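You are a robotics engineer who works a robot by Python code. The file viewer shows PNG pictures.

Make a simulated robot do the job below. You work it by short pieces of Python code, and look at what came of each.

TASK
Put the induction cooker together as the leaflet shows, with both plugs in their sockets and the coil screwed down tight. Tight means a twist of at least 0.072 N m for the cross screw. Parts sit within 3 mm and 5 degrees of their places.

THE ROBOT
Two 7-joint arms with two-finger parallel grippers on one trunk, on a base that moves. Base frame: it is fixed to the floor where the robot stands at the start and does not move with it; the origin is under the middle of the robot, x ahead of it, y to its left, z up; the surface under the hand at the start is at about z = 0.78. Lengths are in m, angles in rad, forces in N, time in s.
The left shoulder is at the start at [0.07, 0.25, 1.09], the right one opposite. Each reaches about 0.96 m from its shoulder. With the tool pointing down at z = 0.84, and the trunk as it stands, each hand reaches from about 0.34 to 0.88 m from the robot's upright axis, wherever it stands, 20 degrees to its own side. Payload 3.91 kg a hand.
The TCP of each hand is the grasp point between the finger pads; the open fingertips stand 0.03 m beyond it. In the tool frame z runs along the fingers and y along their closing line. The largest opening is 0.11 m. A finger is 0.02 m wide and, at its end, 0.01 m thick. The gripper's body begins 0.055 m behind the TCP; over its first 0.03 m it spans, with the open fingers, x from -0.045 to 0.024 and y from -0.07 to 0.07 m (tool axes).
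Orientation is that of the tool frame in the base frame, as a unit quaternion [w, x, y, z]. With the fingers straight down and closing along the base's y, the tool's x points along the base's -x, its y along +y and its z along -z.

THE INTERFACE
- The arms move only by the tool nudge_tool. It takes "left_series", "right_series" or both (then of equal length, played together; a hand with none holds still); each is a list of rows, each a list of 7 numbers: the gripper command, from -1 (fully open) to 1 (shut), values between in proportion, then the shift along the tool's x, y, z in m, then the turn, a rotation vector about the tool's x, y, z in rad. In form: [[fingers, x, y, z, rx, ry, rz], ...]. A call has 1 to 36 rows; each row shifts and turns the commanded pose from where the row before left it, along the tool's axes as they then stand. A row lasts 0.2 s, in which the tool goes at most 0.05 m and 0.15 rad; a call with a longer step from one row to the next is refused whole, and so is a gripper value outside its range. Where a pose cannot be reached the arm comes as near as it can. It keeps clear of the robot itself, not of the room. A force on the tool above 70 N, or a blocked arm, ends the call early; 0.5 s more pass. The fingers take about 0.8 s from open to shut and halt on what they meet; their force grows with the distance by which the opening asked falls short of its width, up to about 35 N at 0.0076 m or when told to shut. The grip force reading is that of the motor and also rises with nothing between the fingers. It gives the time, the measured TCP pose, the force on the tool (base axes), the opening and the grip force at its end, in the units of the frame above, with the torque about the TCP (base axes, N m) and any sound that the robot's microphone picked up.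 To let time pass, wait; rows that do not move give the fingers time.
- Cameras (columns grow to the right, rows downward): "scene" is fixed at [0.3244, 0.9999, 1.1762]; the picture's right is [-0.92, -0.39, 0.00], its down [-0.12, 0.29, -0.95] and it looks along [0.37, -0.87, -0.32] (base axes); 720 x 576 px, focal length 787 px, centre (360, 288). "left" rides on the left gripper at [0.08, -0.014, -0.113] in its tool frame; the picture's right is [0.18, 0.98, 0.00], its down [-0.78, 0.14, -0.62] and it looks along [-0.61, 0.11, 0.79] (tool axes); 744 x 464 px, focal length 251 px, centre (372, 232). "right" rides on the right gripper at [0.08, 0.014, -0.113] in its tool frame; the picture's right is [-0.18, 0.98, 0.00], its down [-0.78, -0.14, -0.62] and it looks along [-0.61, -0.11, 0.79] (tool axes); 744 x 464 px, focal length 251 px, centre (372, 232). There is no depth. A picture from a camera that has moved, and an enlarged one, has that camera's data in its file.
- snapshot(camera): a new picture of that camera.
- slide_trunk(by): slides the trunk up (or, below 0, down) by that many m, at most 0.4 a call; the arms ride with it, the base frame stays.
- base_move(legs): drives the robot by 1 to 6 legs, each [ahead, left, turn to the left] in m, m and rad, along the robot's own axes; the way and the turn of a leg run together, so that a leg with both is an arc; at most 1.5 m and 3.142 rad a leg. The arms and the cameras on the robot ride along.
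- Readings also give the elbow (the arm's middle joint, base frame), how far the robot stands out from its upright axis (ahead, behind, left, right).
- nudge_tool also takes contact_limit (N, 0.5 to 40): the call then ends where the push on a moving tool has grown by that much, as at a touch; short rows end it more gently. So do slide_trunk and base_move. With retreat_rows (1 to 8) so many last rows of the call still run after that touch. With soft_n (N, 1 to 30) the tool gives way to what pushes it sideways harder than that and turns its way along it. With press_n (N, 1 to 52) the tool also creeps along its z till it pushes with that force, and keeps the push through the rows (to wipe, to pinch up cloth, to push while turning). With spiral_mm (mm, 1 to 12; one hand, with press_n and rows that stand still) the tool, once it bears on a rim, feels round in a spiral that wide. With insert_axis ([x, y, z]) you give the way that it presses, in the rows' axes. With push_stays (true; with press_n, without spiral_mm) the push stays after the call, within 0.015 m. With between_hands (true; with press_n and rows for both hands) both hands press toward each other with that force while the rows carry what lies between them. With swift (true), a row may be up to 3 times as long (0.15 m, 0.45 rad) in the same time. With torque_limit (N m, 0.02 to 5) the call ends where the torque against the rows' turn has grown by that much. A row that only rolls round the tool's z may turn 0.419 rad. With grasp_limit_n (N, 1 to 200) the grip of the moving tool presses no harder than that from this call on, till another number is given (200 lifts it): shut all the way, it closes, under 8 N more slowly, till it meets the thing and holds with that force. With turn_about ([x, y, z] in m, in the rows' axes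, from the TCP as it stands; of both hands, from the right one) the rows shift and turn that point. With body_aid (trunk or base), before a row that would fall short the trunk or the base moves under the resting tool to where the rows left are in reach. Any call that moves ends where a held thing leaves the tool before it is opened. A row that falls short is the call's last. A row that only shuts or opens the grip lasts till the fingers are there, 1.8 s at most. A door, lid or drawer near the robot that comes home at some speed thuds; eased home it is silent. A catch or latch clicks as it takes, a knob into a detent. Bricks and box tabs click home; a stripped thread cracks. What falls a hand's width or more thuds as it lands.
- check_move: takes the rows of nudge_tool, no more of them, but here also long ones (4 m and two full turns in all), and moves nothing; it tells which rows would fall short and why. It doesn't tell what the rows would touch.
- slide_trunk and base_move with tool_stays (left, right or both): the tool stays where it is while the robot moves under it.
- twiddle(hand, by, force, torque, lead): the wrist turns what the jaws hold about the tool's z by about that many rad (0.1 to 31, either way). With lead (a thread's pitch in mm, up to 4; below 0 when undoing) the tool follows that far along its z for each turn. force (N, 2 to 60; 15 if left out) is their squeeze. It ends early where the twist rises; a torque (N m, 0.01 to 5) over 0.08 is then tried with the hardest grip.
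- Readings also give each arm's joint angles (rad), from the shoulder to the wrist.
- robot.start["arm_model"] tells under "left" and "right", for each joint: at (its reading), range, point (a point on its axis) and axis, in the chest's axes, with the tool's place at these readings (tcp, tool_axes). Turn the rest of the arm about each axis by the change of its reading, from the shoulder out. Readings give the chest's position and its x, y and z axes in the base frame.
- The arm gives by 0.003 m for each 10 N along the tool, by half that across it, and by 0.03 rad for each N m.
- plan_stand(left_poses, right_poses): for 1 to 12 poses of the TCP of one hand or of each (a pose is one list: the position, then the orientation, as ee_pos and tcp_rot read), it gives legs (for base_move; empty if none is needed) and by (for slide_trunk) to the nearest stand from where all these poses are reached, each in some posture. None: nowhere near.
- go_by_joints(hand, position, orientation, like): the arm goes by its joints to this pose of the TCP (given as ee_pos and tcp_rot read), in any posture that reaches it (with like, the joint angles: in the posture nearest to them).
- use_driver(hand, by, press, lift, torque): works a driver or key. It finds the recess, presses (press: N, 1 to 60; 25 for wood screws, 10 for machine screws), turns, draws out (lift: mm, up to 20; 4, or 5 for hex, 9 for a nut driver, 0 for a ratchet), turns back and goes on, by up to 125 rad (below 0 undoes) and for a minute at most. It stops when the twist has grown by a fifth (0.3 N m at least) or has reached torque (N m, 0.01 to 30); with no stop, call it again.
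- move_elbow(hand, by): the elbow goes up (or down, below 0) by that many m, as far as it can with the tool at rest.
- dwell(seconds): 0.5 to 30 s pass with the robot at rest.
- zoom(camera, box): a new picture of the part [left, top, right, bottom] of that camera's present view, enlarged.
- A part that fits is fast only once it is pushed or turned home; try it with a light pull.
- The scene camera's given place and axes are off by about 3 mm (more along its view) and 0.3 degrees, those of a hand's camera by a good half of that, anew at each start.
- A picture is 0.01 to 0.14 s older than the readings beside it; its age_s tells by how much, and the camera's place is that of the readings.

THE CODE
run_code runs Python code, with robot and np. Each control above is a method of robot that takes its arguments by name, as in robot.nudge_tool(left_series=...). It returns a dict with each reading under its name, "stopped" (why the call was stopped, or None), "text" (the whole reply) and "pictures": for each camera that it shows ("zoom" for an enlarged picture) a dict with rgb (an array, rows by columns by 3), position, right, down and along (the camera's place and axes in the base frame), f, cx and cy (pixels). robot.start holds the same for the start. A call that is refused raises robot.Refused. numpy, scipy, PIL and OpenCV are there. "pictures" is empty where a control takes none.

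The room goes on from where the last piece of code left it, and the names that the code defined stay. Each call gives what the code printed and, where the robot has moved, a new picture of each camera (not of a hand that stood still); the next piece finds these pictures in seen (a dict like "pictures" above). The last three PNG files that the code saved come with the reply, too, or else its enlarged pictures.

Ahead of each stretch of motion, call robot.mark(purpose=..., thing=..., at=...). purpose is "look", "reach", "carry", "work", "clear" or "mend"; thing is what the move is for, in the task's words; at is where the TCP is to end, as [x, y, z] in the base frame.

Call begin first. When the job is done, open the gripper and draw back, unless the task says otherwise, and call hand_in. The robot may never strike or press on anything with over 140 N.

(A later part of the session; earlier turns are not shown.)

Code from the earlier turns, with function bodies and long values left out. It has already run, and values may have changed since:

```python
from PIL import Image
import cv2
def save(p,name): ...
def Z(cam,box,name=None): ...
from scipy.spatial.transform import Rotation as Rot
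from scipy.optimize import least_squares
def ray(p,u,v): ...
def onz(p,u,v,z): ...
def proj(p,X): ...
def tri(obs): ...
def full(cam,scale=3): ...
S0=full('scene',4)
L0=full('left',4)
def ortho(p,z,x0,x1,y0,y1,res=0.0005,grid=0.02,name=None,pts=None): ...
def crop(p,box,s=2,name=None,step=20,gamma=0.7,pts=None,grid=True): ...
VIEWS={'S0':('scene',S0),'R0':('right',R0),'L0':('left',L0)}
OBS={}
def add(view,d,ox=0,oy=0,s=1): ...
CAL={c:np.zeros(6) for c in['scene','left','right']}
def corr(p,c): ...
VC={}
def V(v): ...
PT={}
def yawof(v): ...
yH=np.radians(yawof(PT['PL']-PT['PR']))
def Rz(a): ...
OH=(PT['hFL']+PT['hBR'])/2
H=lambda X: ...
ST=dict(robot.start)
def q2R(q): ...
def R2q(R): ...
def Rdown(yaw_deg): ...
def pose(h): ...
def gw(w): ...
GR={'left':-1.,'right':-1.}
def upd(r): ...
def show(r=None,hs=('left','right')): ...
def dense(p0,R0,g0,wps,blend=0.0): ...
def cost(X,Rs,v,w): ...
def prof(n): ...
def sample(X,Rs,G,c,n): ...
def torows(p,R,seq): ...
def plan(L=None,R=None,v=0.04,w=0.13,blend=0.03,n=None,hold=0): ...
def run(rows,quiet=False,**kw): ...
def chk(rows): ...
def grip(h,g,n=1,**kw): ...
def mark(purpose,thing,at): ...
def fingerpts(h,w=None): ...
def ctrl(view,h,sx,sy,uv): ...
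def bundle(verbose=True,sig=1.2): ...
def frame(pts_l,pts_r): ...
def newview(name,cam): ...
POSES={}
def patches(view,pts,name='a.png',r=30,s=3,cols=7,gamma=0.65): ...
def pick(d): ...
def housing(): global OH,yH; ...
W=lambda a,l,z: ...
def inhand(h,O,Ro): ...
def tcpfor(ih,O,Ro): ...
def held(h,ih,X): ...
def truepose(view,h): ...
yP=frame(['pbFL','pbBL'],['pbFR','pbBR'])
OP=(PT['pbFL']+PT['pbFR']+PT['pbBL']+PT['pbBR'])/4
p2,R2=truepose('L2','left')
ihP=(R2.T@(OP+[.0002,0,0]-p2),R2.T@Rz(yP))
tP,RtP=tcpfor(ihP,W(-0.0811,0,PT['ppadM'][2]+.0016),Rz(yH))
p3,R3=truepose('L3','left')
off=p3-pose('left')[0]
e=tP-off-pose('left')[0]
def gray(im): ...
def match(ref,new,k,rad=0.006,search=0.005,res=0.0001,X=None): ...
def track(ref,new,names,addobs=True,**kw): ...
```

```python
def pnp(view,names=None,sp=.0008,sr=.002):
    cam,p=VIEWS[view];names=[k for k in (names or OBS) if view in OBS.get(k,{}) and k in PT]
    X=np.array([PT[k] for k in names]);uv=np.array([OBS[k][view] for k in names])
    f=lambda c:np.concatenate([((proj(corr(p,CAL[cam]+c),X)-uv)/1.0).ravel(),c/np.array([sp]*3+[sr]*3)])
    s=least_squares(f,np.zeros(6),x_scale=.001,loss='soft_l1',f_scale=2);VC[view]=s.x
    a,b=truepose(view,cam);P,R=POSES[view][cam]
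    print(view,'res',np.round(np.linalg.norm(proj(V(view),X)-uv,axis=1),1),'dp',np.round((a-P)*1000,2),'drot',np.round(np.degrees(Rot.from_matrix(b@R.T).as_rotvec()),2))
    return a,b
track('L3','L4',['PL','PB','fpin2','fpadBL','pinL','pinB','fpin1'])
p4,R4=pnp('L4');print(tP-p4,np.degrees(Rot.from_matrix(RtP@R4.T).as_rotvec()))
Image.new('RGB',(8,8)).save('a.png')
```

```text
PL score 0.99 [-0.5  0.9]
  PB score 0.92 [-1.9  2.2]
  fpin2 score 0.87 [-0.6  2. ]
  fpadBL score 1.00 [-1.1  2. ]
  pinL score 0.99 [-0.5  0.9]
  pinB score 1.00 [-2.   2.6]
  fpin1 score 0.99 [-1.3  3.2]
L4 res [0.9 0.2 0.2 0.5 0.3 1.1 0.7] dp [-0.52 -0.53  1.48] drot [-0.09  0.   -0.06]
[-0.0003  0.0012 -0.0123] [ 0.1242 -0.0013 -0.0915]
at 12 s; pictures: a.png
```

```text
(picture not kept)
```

```python
def rel(h,d,g=None,drot=None,n=None,v=0.04,hold=0):
    p,R=pose(h);R2=R if drot is None else Rot.from_rotvec(np.radians(drot)).as_matrix()@R
    wp=[(p+np.array(d,float),R2,GR[h] if g is None else g)]
    return plan(**{('L' if h=='left' else 'R'):wp},n=n,v=v,hold=hold)
p,R=pose('left')
rows=plan(L=[(p+[-.0002,.0008,-.003],R,1),(p+[-.0002,.0008,-.015],R,1)],n=5,blend=0)
r=run(rows,contact_limit=5)
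L5=newview('L5','left');track('L4','L5',['PL','PB','fpin2','fpadBL','pinL','pinB','fpin1']);p5,R5=pnp('L5');print(tP-p5)
S5=newview('S5','scene');crop(S5,[1900,1050,2500,1400],2,'c.png',50,0.7)
```

```text
stopped: stopped in row 3 (left hand): the force on the tool changed by as much as was asked; the commanded pose now lies on the row's line, as far along as the tool got | t 13.0
left [ 0.4741 -0.019   0.8435] ypr [-104.22    0.      0.  ] F [-0.3, 0.1, -1.2] T [-0.01, 0.08, 0.0] w 0.0432 gf 34.8 q [ 1.37  0.3  -1.48  1.89  1.39 -1.65 -0.24]
  > left joints allow a turn about the tool's z of: [2.618, -3.316]
  > stopped in row 3 (left hand): the force on the tool changed by as much as was asked; the commanded pose now lies on the row's line, as far along as the tool got
  PL score 0.99 [2.  1.4]
  PB score 0.99 [3.5 0. ]
  fpin2 score 0.96 [2.3 0.6]
  fpadBL score 0.99 [3.1 0.4]
  pinL score 0.98 [1.9 1.4]
  pinB score 1.00 [ 3.6 -0.1]
  fpin1 score 1.00 [ 2.8 -0.3]
L5 res [0.7 0.1 0.1 0.4 0.1 0.1 0.6] dp [-1.01 -1.57 -1.09] drot [-0.01  0.12 -0.02]
[ 0.0001  0.0021 -0.0092]
at 13 s; pictures: scene, c.png
```

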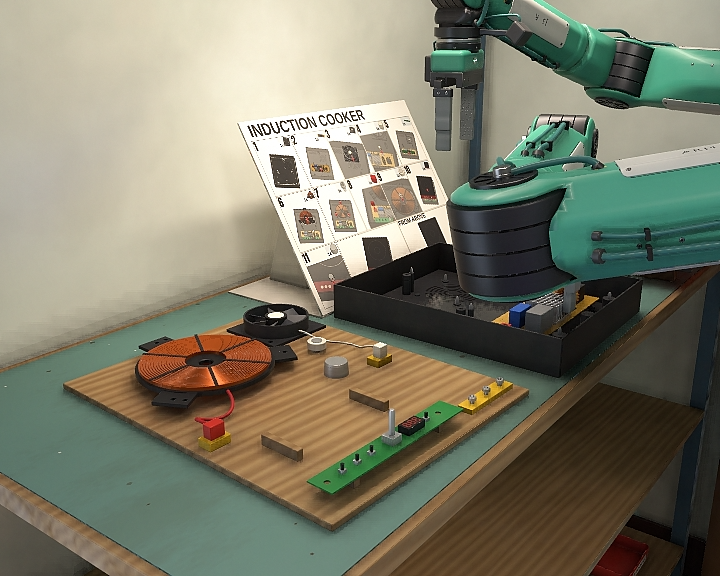

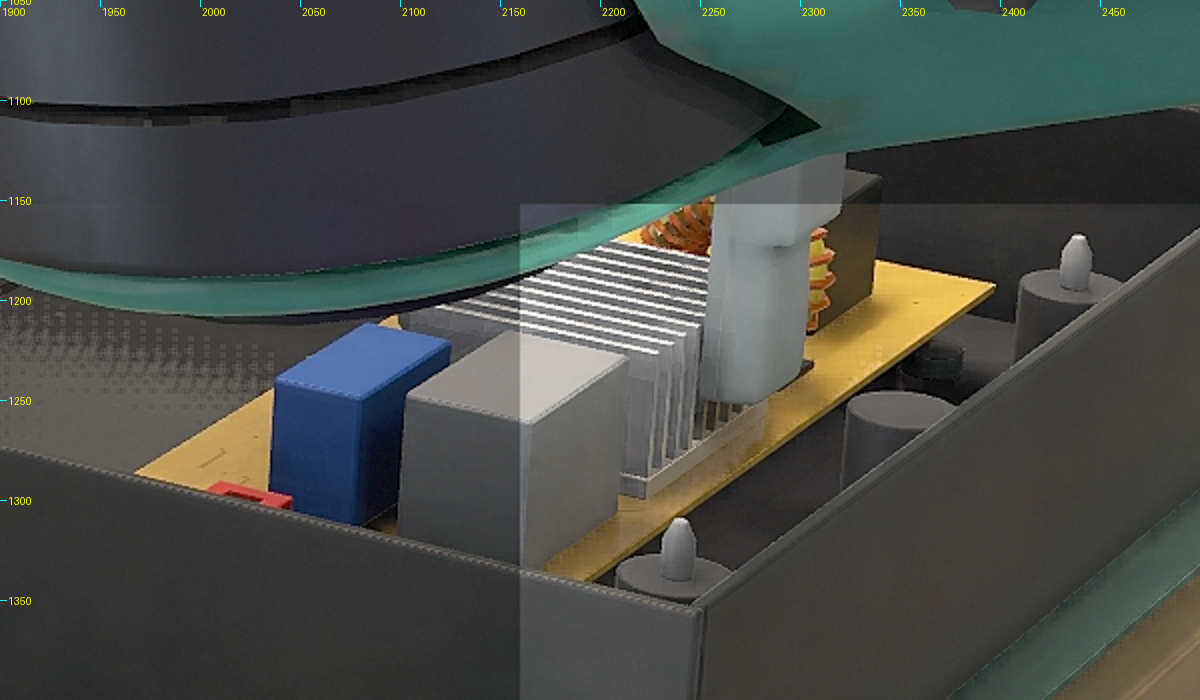

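```python
PT['grille']=W(0.085,-0.045,.7843);PT['vent1']=W(0.13,0.035,.7843);PT['vent2']=W(0.125,0.07,.7843)
for v in('L4','L5'):
    print(v)
    track('L3',v,['cmid'],rad=0.011);track('L3',v,['grille','vent1','vent2'],rad=0.012)
for k in['cmid','grille','vent1','vent2']:
    if 'L3' not in OBS[k]:OBS[k]['L3']=tuple(proj(V('L3'),PT[k]))
for v in('L4','L5'):
    a,b=pnp(v,sp=.0015,sr=.003);print(tP-a,np.degrees(Rot.from_matrix(RtP@b.T).as_rotvec()))
p5,R5=truepose('L5','left')
bp={k:p5+R5@(ihP[0]+ihP[1]@(Rz(yP).T@(PT[k]-OP))) for k in 'pbFR gcFL gcBL gcFR hsFL'.split()};bp['cpinL']=PT['cpinL'];bp['PR']=PT['PR'];bp['hFL']=PT['hFL']
patches('S5',bp,'b.png',r=20,s=4,cols=8)
ortho(V('L5'),0.815,0.38,0.62,-0.08,0.12,0.00025,0.02,'a.png',pts=[PT['cmid'],PT['PL'],PT['cpinL']])
```

```text
L4
  cmid score 0.96 [0.2 0. ]
  grille score 0.85 [1.  1.1]
  vent1 score 0.98 [0. 0.]
  vent2 score 0.91 [-0.2  0.2]
L5
  cmid score 0.95 [0.1 0. ]
  grille score 0.88 [-0.4  0.1]
  vent1 score 0.99 [0.1 0. ]
  vent2 score 0.86 [ 0.1 -0.1]
L4 res [1.3 0.4 0.3 0.5 0.4 0.6 0.8 0.2 6.7 0.4 0.9] dp [-0.66 -0.46  1.7 ] drot [-0.09  0.02 -0.07]
[-0.0001  0.0011 -0.0125] [ 0.1197 -0.0169 -0.0749]
L5 res [0.6 0.2 0.2 0.5 0.1 0.1 0.6 0.4 1.6 0.5 0.4] dp [-1.03 -1.57 -0.99] drot [-0.03  0.15 -0.01]
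[ 0.0001  0.002  -0.0093] [ 0.0577 -0.1489 -0.1415]
at 13 s; pictures: b.png, a.png
```

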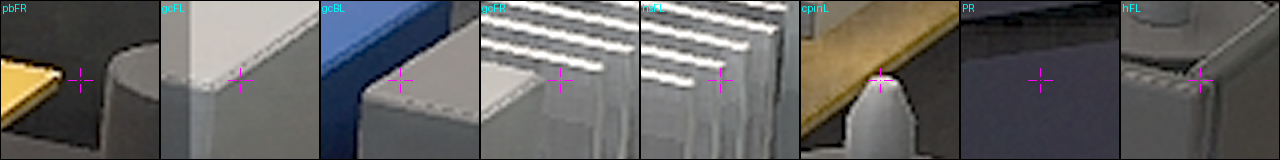

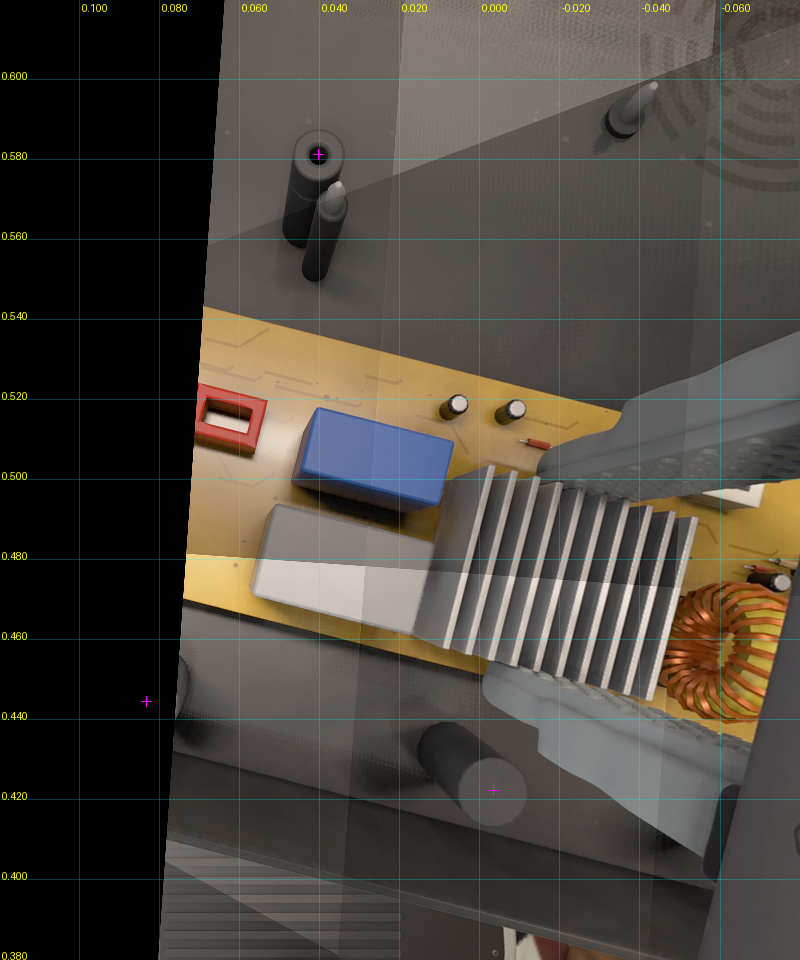

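```python
p,R=pose('left');d=np.array([-.0013,.0018,0])
rows=plan(L=[(p+d+[0,0,.0003],R,1),(p+d+[0,0,-.012],R,1)],n=5,blend=0)
rows['left_series']=torows(p,R,[(p+d+[0,0,z],R,1) for z in(.0003,-.001,-.004,-.007,-.010,-.012)])
r=run(rows,contact_limit=6)
L6=newview('L6','left');HF=['PL','PB','fpin2','fpadBL','pinL','pinB','fpin1'];track('L5','L6',HF);track('L5','L6',['cmid','vent1'],rad=0.011);p6,R6=pnp('L6',sp=.0015,sr=.003);print(tP-p6)
S6=newview('S6','scene');crop(S6,[1900,1050,2500,1400],2,'c.png',50,0.7)
```

```text
stopped: stopped in row 5 (left hand): the force on the tool changed by as much as was asked; the commanded pose now lies on the row's line, as far along as the tool got | t 14.5
left [ 0.472  -0.0172  0.8402] ypr [-104.38   -0.16    0.02] F [-0.6, -0.9, -2.3] T [-0.02, 0.03, -0.08] w 0.0432 gf 34.8 q [ 1.36  0.31 -1.49  1.9   1.39 -1.65 -0.25]
  > left joints allow a turn about the tool's z of: [2.618, -3.316]
  > stopped in row 5 (left hand): the force on the tool changed by as much as was asked; the commanded pose now lies on the row's line, as far along as the tool got
  PL score 1.00 [ 0.5 -0.1]
  PB score 0.99 [ 1.1 -0.8]
  fpin2 score 0.67 [ 0.7 -0.5]
  fpadBL score 0.99 [ 1.  -0.6]
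  pinL score 0.97 [ 0.5 -0.1]
  pinB score 1.00 [ 1.1 -0.7]
  fpin1 score 1.00 [ 0.9 -1. ]
  cmid score 0.87 [-0.2  0.3]
  vent1 score 0.99 [ 1.  -0.4]
L6 res [0.5 0.8 0.9 0.8 0.7 0.5 1.6 0.4] dp [ 0.06 -0.17 -0.39] drot [-0.02  0.1   0.05]
[ 0.0011 -0.0012 -0.0066]
at 14 s; pictures: scene, left, c.png
```

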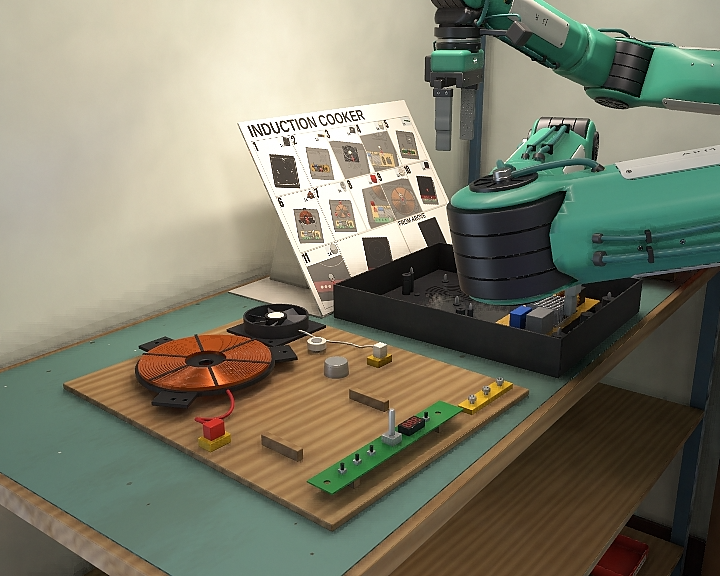

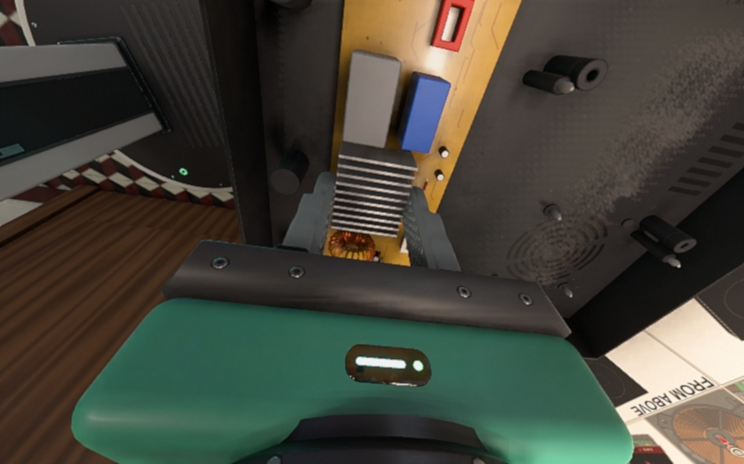

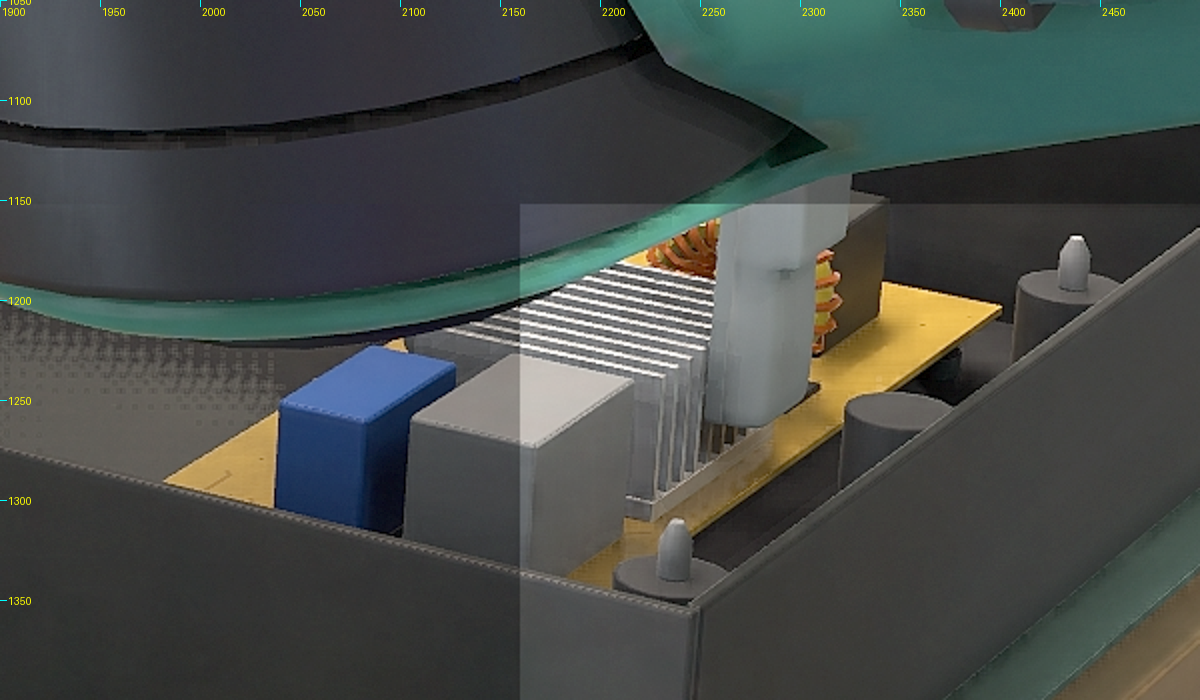

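```python
p,R=pose('left');R2=Rz(np.radians(-.3))@R;d=np.array([0,-.0003,0])
rows={'left_series':torows(p,R,[(p+d+[0,0,z],R2,1) for z in(-.001,-.003,-.005,-.007,-.009,-.011)])}
r=run(rows,contact_limit=10)
L7=newview('L7','left');track('L6','L7',HF);track('L6','L7',['cmid','vent1'],rad=0.011);p7,R7=pnp('L7',sp=.0015,sr=.003);print(tP-p7)
S7=newview('S7','scene');crop(S7,[1900,1050,2500,1400],2,'c.png',50,0.7)
```

```text
stopped: stopped in row 6 (left hand): the force on the tool changed by as much as was asked; the commanded pose now lies on the row's line, as far along as the tool got | t 16.4
left [ 0.4737 -0.0168  0.8342] ypr [-104.38   -0.18   -0.14] F [-1.4, -1.9, -1.3] T [-0.04, 0.04, -0.07] w 0.0432 gf 35.2 q [ 1.36  0.31 -1.49  1.89  1.38 -1.64 -0.25]
  > left joints allow a turn about the tool's z of: [2.618, -3.316]
  > stopped in row 6 (left hand): the force on the tool changed by as much as was asked; the commanded pose now lies on the row's line, as far along as the tool got
  PL score 0.99 [0.8 1.8]
  PB score 0.99 [0.7 1.1]
  fpin2 score 0.92 [0.3 1.7]
  fpadBL score 0.98 [0.7 1.4]
  pinL score 0.99 [0.7 1.9]
  pinB score 1.00 [0.6 1.3]
  fpin1 score 1.00 [0.2 1.4]
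  cmid score 0.95 [0.3 3. ]
  vent1 score 0.99 [0.9 1.4]
L7 res [0.5 1.  1.4 0.7 0.7 0.4 0.6 2.3 0.4] dp [-0.17 -2.35  0.06] drot [-0.13  0.17  0.21]
[-0.0003  0.0006 -0.0011]
at 16 s; pictures: scene, left, c.png
```

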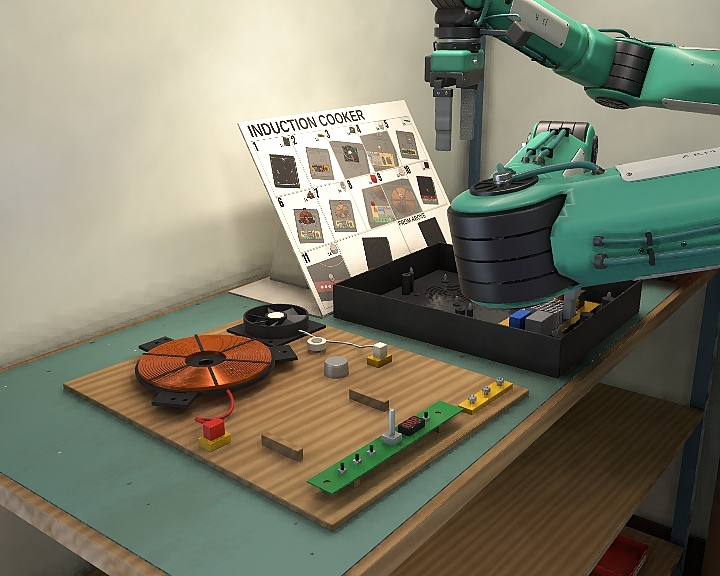

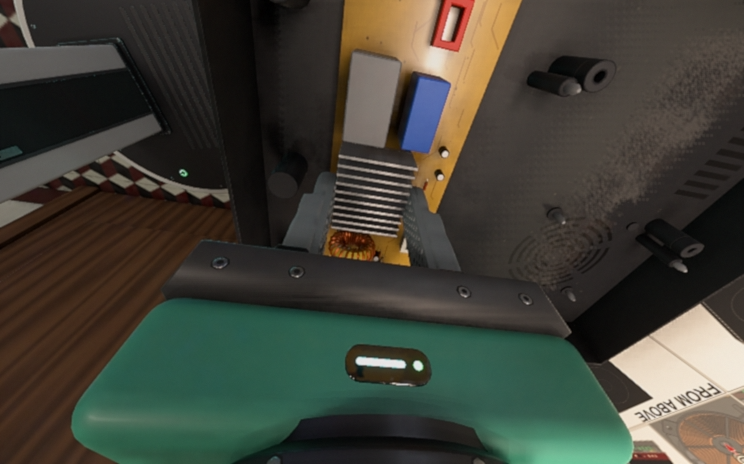

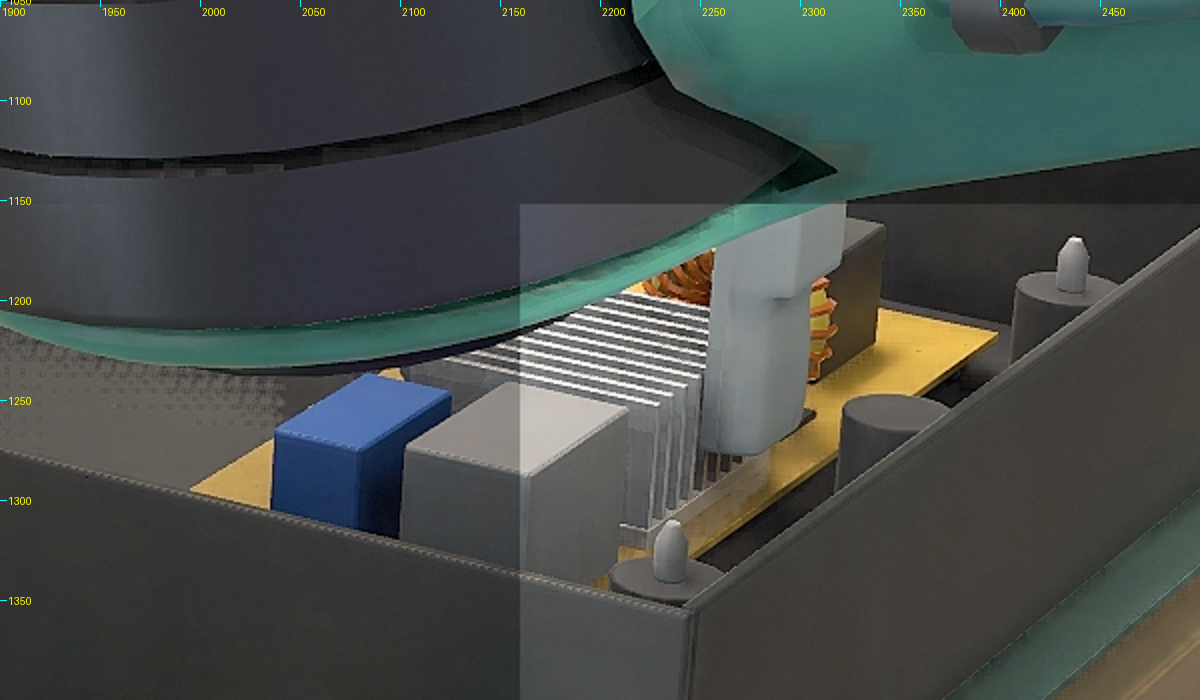

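```python
for k in list(OBS):
    for v in('L4','L5','L6','L7'):OBS[k].pop(v,None)
for k in('grille','vent1','vent2'):OBS.pop(k,None)
p,R=pose('left')
mark('clear','power board',p+[0,0,.09])
rows={'left_series':[[gw(.056),0,0,0,0,0,0]]}
r=run(rows,quiet=True)
r=run(plan(L=[(p+[0,0,.035],R,gw(.056)),(p+[0.02,0.01,.095],Rdown(-85),gw(.045))],blend=0.02))
L8=newview('L8','left');S8=newview('S8','scene')
ortho(V('L8'),0.7894,0.38,0.62,-0.16,0.14,0.00025,0.02,'a.png')
I=[ortho(V('L1'),z,-0.45,0.55,-0.5,0.5,0.002,0.1) for z in(0.2,0.3)]
J=Image.new('RGB',(1000,500));J.paste(I[0],(0,0));J.paste(I[1],(500,0));J.save('b.png')
crop(S8,[1750,750,2880,1450],1.2,'c.png',100,0.6)
```

```text
stopped: None | t 18.7
left [ 0.4934 -0.0088  0.9288] ypr [-84.89   0.23   0.25] F [0.5, 0.3, 0.1] T [0.01, -0.04, 0.01] w 0.0444 gf 0.0 q [ 1.51  0.32 -1.4   1.86  1.55 -1.74  0.06]
  > left joints allow a turn about the tool's z of: [2.967, -2.967]
at 19 s; pictures: scene, left, a.png, b.png, c.png
```

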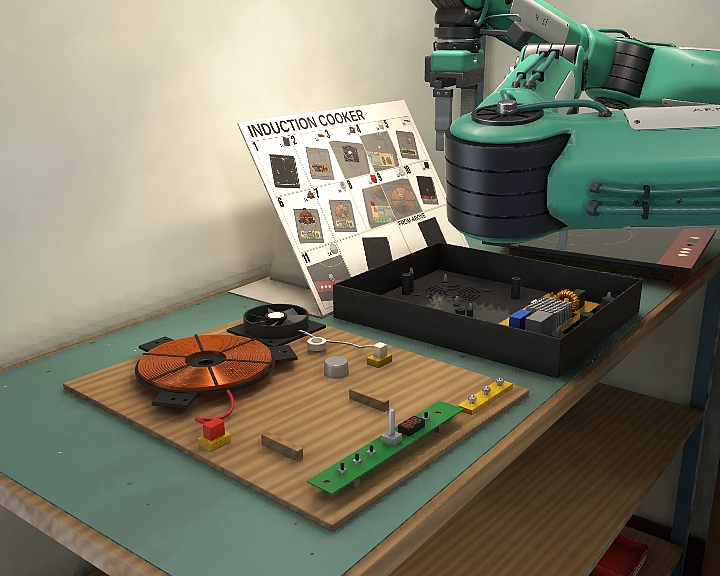

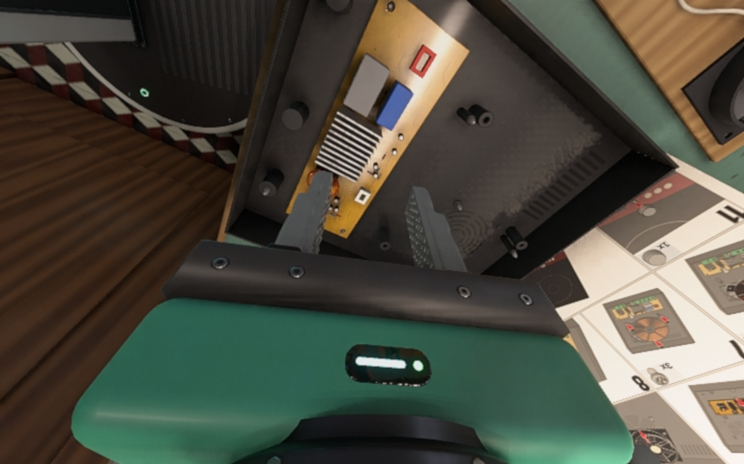

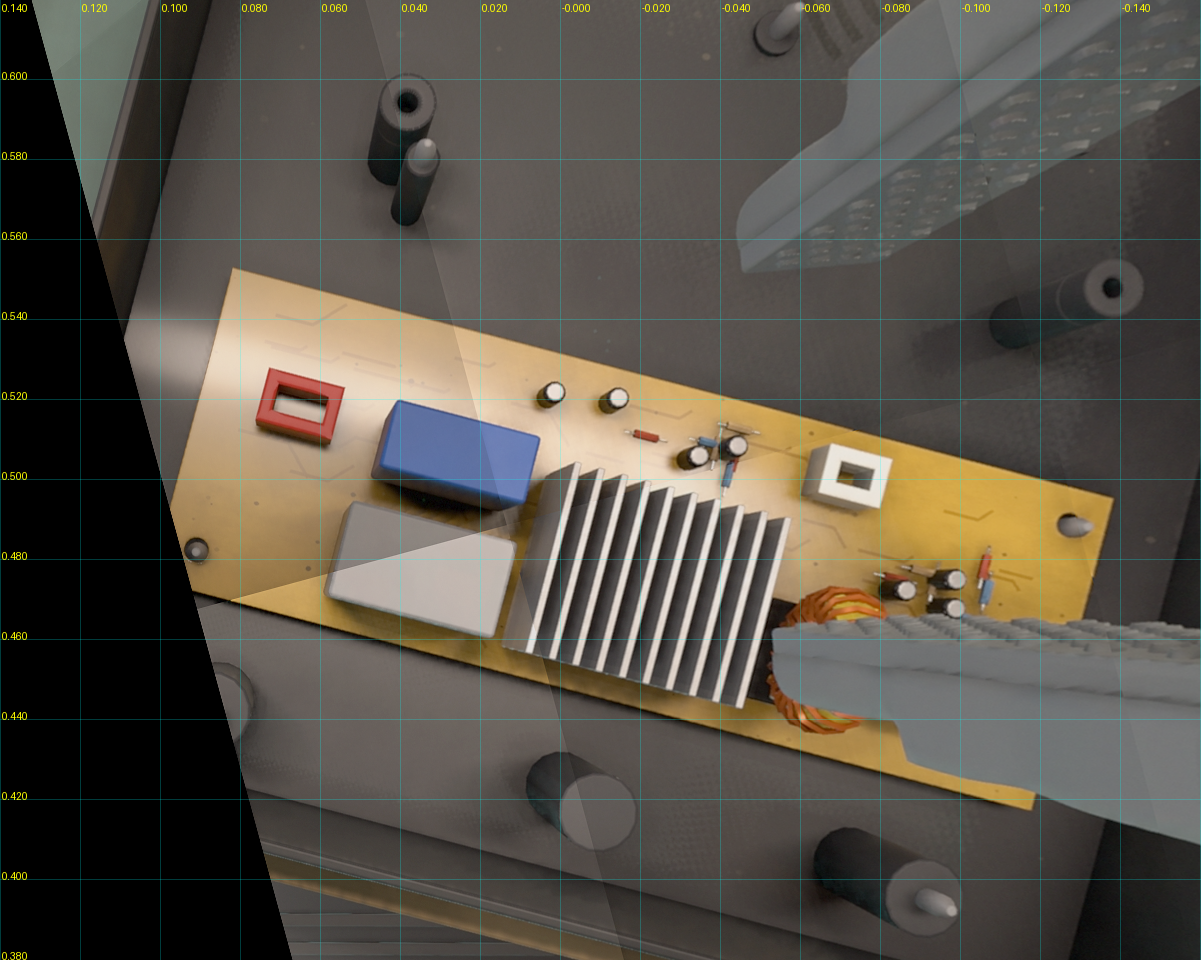

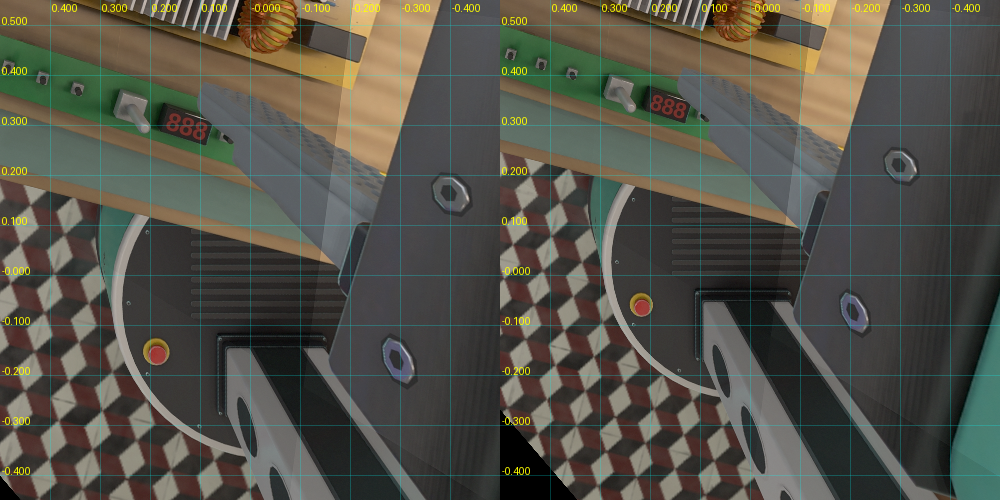

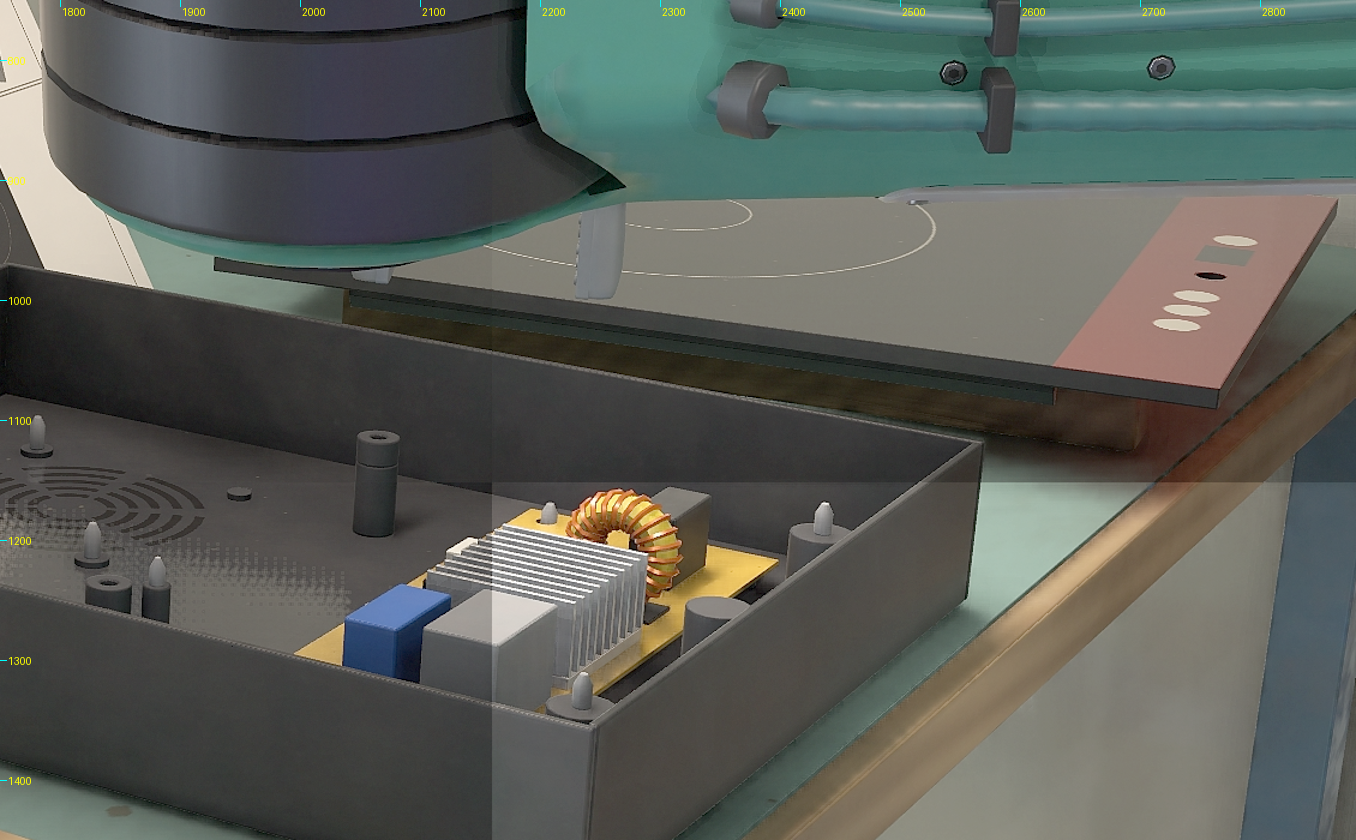

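```python
p=Z('scene',[520,380,720,576],'a.png')
crop(L8,[0,0,1200,1400],0.7,'b.png',100,0.5)
p=Z('right',[140,222,200,252]);q=Z('right',[60,215,140,255])
I=Image.new('RGB',(744,928));I.paste(Image.fromarray(p['rgb']),(0,0));I.paste(Image.fromarray(q['rgb']),(0,464));I.save('c.png')
```

```text
at 19 s; pictures: a.png, b.png, c.png
```

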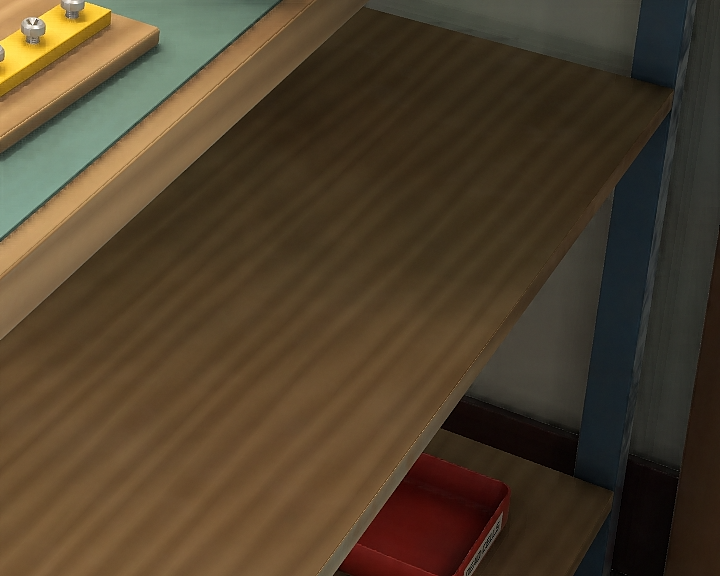

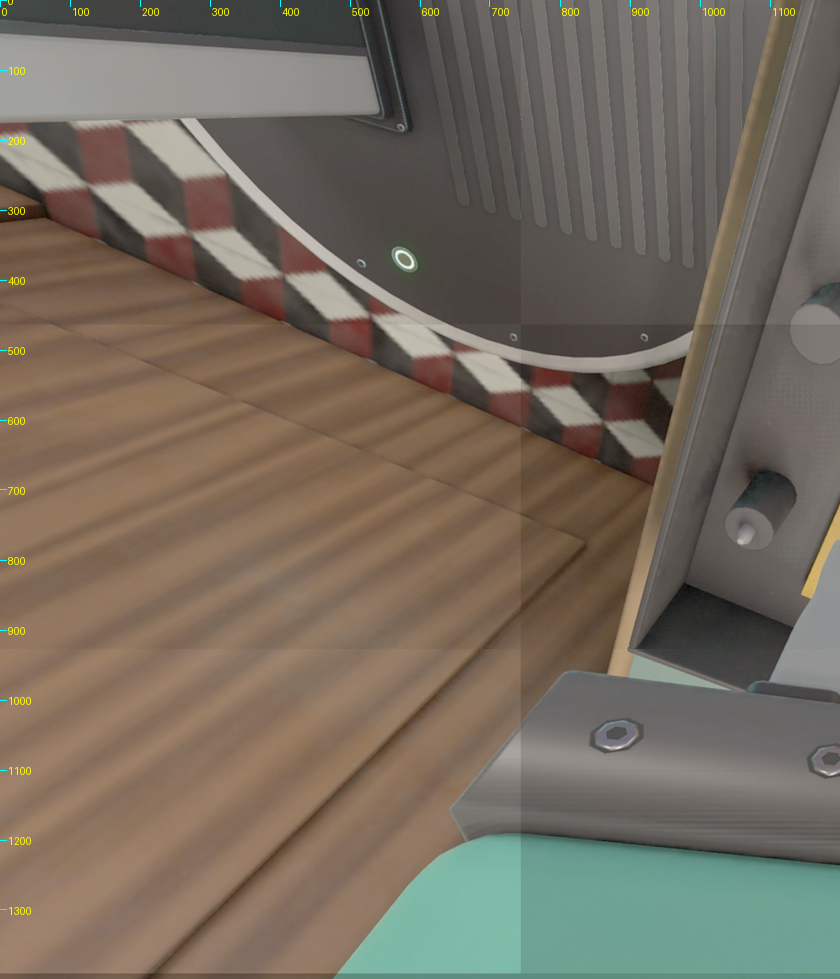

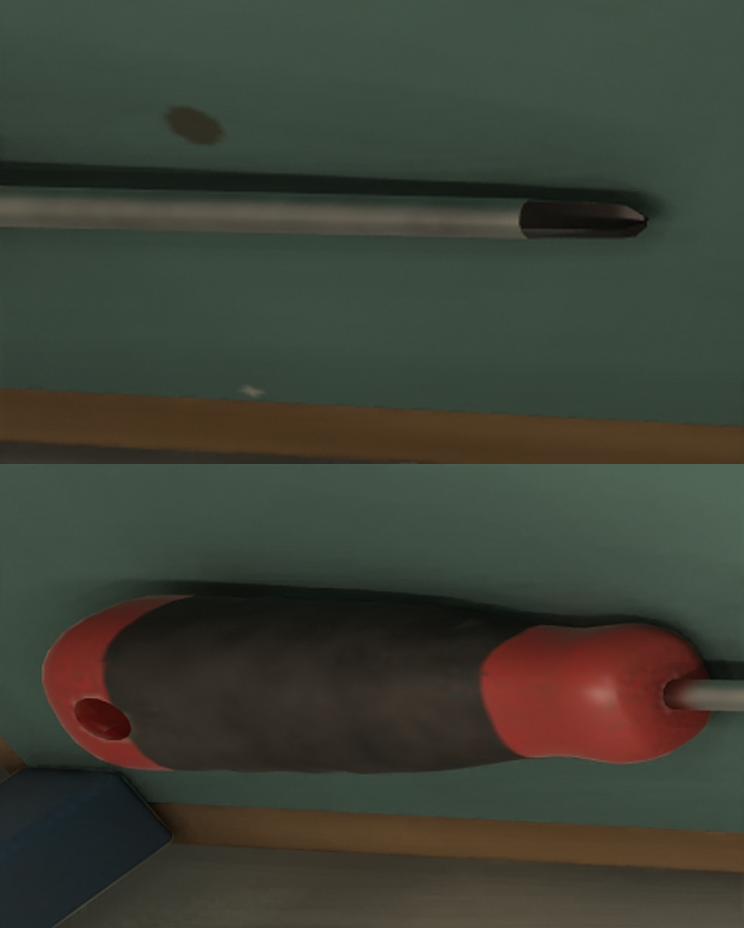

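```python
crop(L0,[1800,0,2976,500],1,'a.png',100,0.6)
l0=V('L0')
for uv in[(1910,130),(2240,220),(2900,110),(2940,0),(2300,245),(2976,240)]:
    print(uv,[onz(l0,*uv,z)[:2] for z in(0,.2,.45,.8)])
```

```text
(1910, 130) [array([0.3018, 0.7079]), array([0.3154, 0.6428]), array([0.3326, 0.5613]), array([0.3565, 0.4474])]
(2240, 220) [array([0.3089, 1.048 ]), array([0.3213, 0.9248]), array([0.3369, 0.7708]), array([0.3588, 0.5552])]
(2900, 110) [array([0.1286, 1.5873]), array([0.1719, 1.3721]), array([0.2259, 1.1029]), array([0.3016, 0.7262])]
(2940, 0) [array([0.0614, 1.5455]), array([0.1161, 1.3373]), array([0.1845, 1.0772]), array([0.2803, 0.7129])]
(2300, 245) [array([0.3164, 1.1179]), array([0.3276, 0.9827]), array([0.3416, 0.8138]), array([0.3612, 0.5774])]
(2976, 240) [array([0.1965, 1.7607]), array([0.2281, 1.5158]), array([0.2677, 1.2097]), array([0.3231, 0.7812])]
at 19 s; pictures: a.png
```

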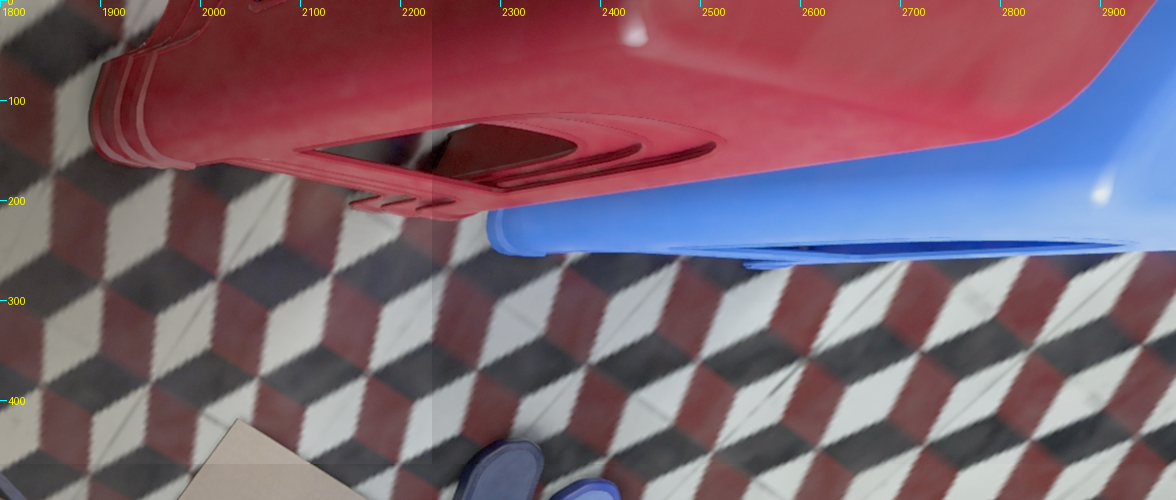

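```python
HM={k:H(PT[k]) for k in 'PB pinB PL pinL PR fpin1 fpin2 fpadBL fpadFR ppadM cpinL cmid hFL hBR flBR'.split()}
HM['cpinR']=H(onz(V('S0'),*OBS['cpinR']['S0'],PT['cpinL'][2]));PT['cpinR']=W(*HM['cpinR'])
HM['hFR']=H(onz(V('S0'),*OBS['hFR']['S0'],PT['hFL'][2]));PT['hFR']=W(*HM['hFR'])
HM['hBL']=H(onz(V('S0'),*OBS['hBL']['S0'],PT['hFL'][2]));PT['hBL']=W(*HM['hBL'])
print(HM['cpinR'],HM['hFR'],HM['hBL'])
def imatch(a,b,uv,uv2=None,r=14,s=14):
    "plain template match between two pictures of the fixed camera"
    uv2=uv if uv2 is None else uv2
    T=cv2.getRectSubPix(gray(a['rgb']),(2*r+1,2*r+1),(uv[0]-.5,uv[1]-.5));I=cv2.getRectSubPix(gray(b['rgb']),(2*(r+s)+1,2*(r+s)+1),(uv2[0]-.5,uv2[1]-.5))
    T=cv2.resize(T,None,fx=4,fy=4,interpolation=cv2.INTER_CUBIC);I=cv2.resize(I,None,fx=4,fy=4,interpolation=cv2.INTER_CUBIC)
    c=cv2.matchTemplate(I,T,cv2.TM_CCOEFF_NORMED);i,j=np.unravel_index(c.argmax(),c.shape)
    return np.array([uv2[0]+j/4-s,uv2[1]+i/4-s]),c.max()
def scene_housing(S,names=None,thr=.85,setit=True):
    global yH,OH
    s0=V('S0');got={}
    for k in names or ['PB','pinB','PL','pinL','PR','fpin1','fpin2','cpinL','cpinR','hFL','hBR','hFR','hBL']:
        uv0=proj(s0,PT[k]);uv,sc=imatch(S0,S,uv0,proj(s0,W(*HM[k])))
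        if sc>thr:got[k]=uv
    f=lambda x:np.concatenate([proj(s0,np.array([x[0],x[1],0])+Rz(x[2])@HM[k])-uv for k,uv in got.items()])
    s=least_squares(f,[OH[0],OH[1],yH],x_scale=.001,loss='soft_l1',f_scale=.5)
    print('housing by scene',s.x[:2],np.degrees(s.x[2]),'moved mm',np.round((s.x[:2]-OH[:2])*1000,1),dict(zip(got,np.round(np.linalg.norm(s.fun.reshape(-1,2),axis=1),1))))
    if setit:OH=np.array([s.x[0],s.x[1],0]);yH=s.x[2]
scene_housing(S8)
mark('reach','fan and its white plug',pose('right')[0]+[.088,.203,0])
r=upd(robot.base_move(legs=[[0.088,0.203,0.0]]));show(r);print(ST['robot x, y, heading'],ST['chest position'],ST['stands out'])
```

```text
[-0.1455 -0.0758  0.8244] [-0.1703 -0.1362  0.8317] [0.1674 0.1418 0.8317]
housing by scene [ 0.5637 -0.0387] -14.555251500717816 moved mm [0.5 0.9] {'PB': np.float64(0.2), 'pinB': np.float64(0.0), 'PL': np.float64(0.1), 'pinL': np.float64(0.3), 'PR': np.float64(0.1), 'fpin1': np.float64(0.1), 'fpin2': np.float64(0.1), 'cpinR': np.float64(0.1), 'hFL': np.float64(0.2), 'hBR': np.float64(0.1), 'hFR': np.float64(0.1), 'hBL': np.float64(1.9)}
stopped: None | t 20.5
left [0.5788 0.1883 0.9302] ypr [-84.89   0.22   0.42] F [0.4, -0.4, 0.1] T [0.01, 0.04, 0.0] w 0.0444 gf 0.1 q [ 1.51  0.32 -1.4   1.87  1.55 -1.74  0.06]
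right [0.7295 0.0789 1.04  ] ypr [0.   0.23 0.11] F [-0.2, -0.2, 0.0] T [0.0, 0.0, -0.01] w 0.1098 gf 0.0 q [ 1.6   0.44 -1.21  1.46 -1.59  1.94 -2.11]
[0.0883, 0.1969, -0.003] [0.0922, 0.1968, 1.0822] [0.695, 0.29, 0.42, 0.487]
at 20 s; pictures: scene, right, left
```

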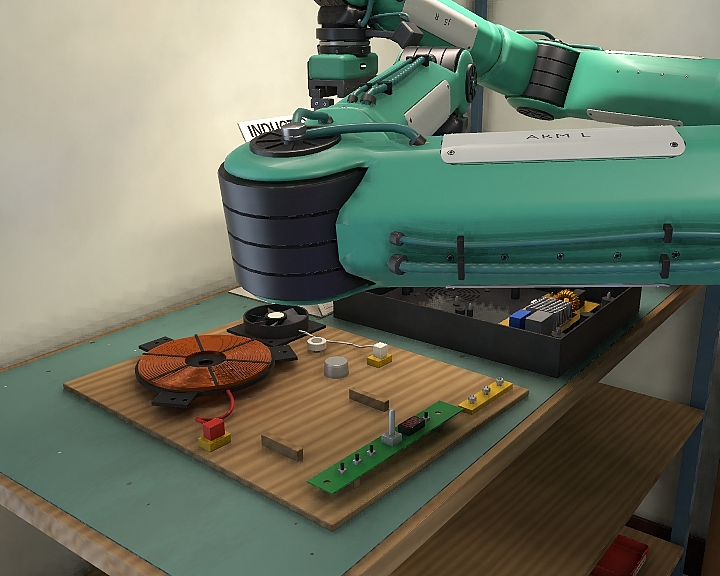

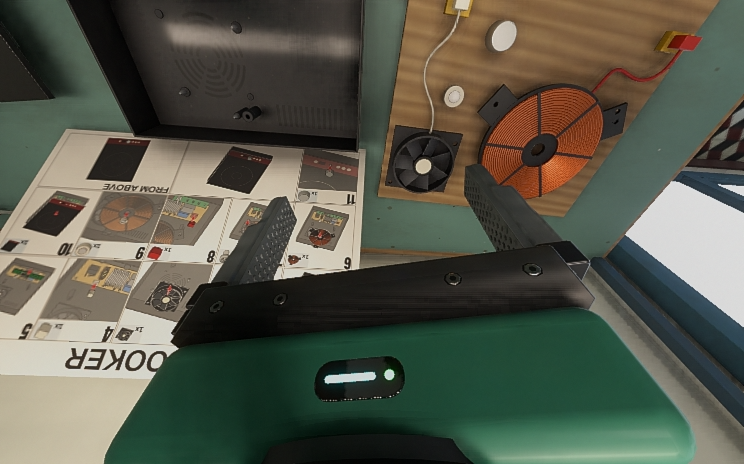

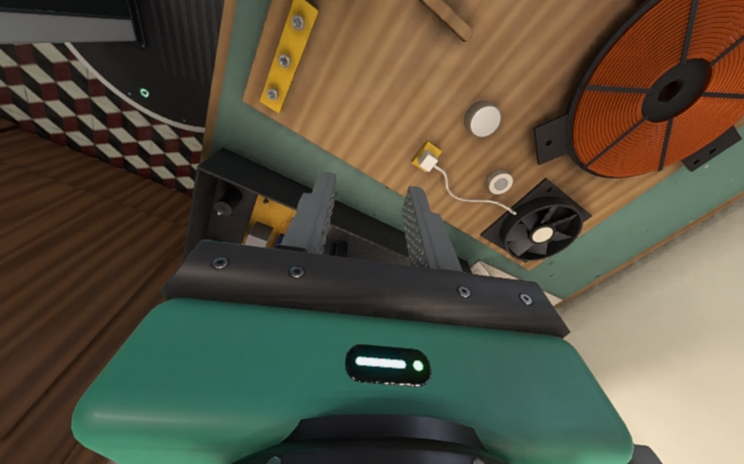

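```python
R9=newview('R9','right');L9=newview('L9','left')
names='fanC fanH fanFR wplug sensor knob coHR coC coHB coPB coHL coPL rplug sc1 sc2 sc3'.split()
patches('R9',names,'a.png',r=45,s=2)
pR9=(dict(patches.c),patches.m)
patches('L9',names,'b.png',r=45,s=2)
pL9=(dict(patches.c),patches.m)
I=ortho(V('R9'),0.7915,0.62,0.88,0.06,0.26,0.00025,0.02);J=ortho(V('L9'),0.7915,0.62,0.88,0.06,0.26,0.00025,0.02)
K=Image.new('RGB',(I.width*2,I.height));K.paste(I,(0,0));K.paste(J,(I.width,0));K.save('c.png')
```

```text
at 20 s; pictures: a.png, b.png, c.png
```

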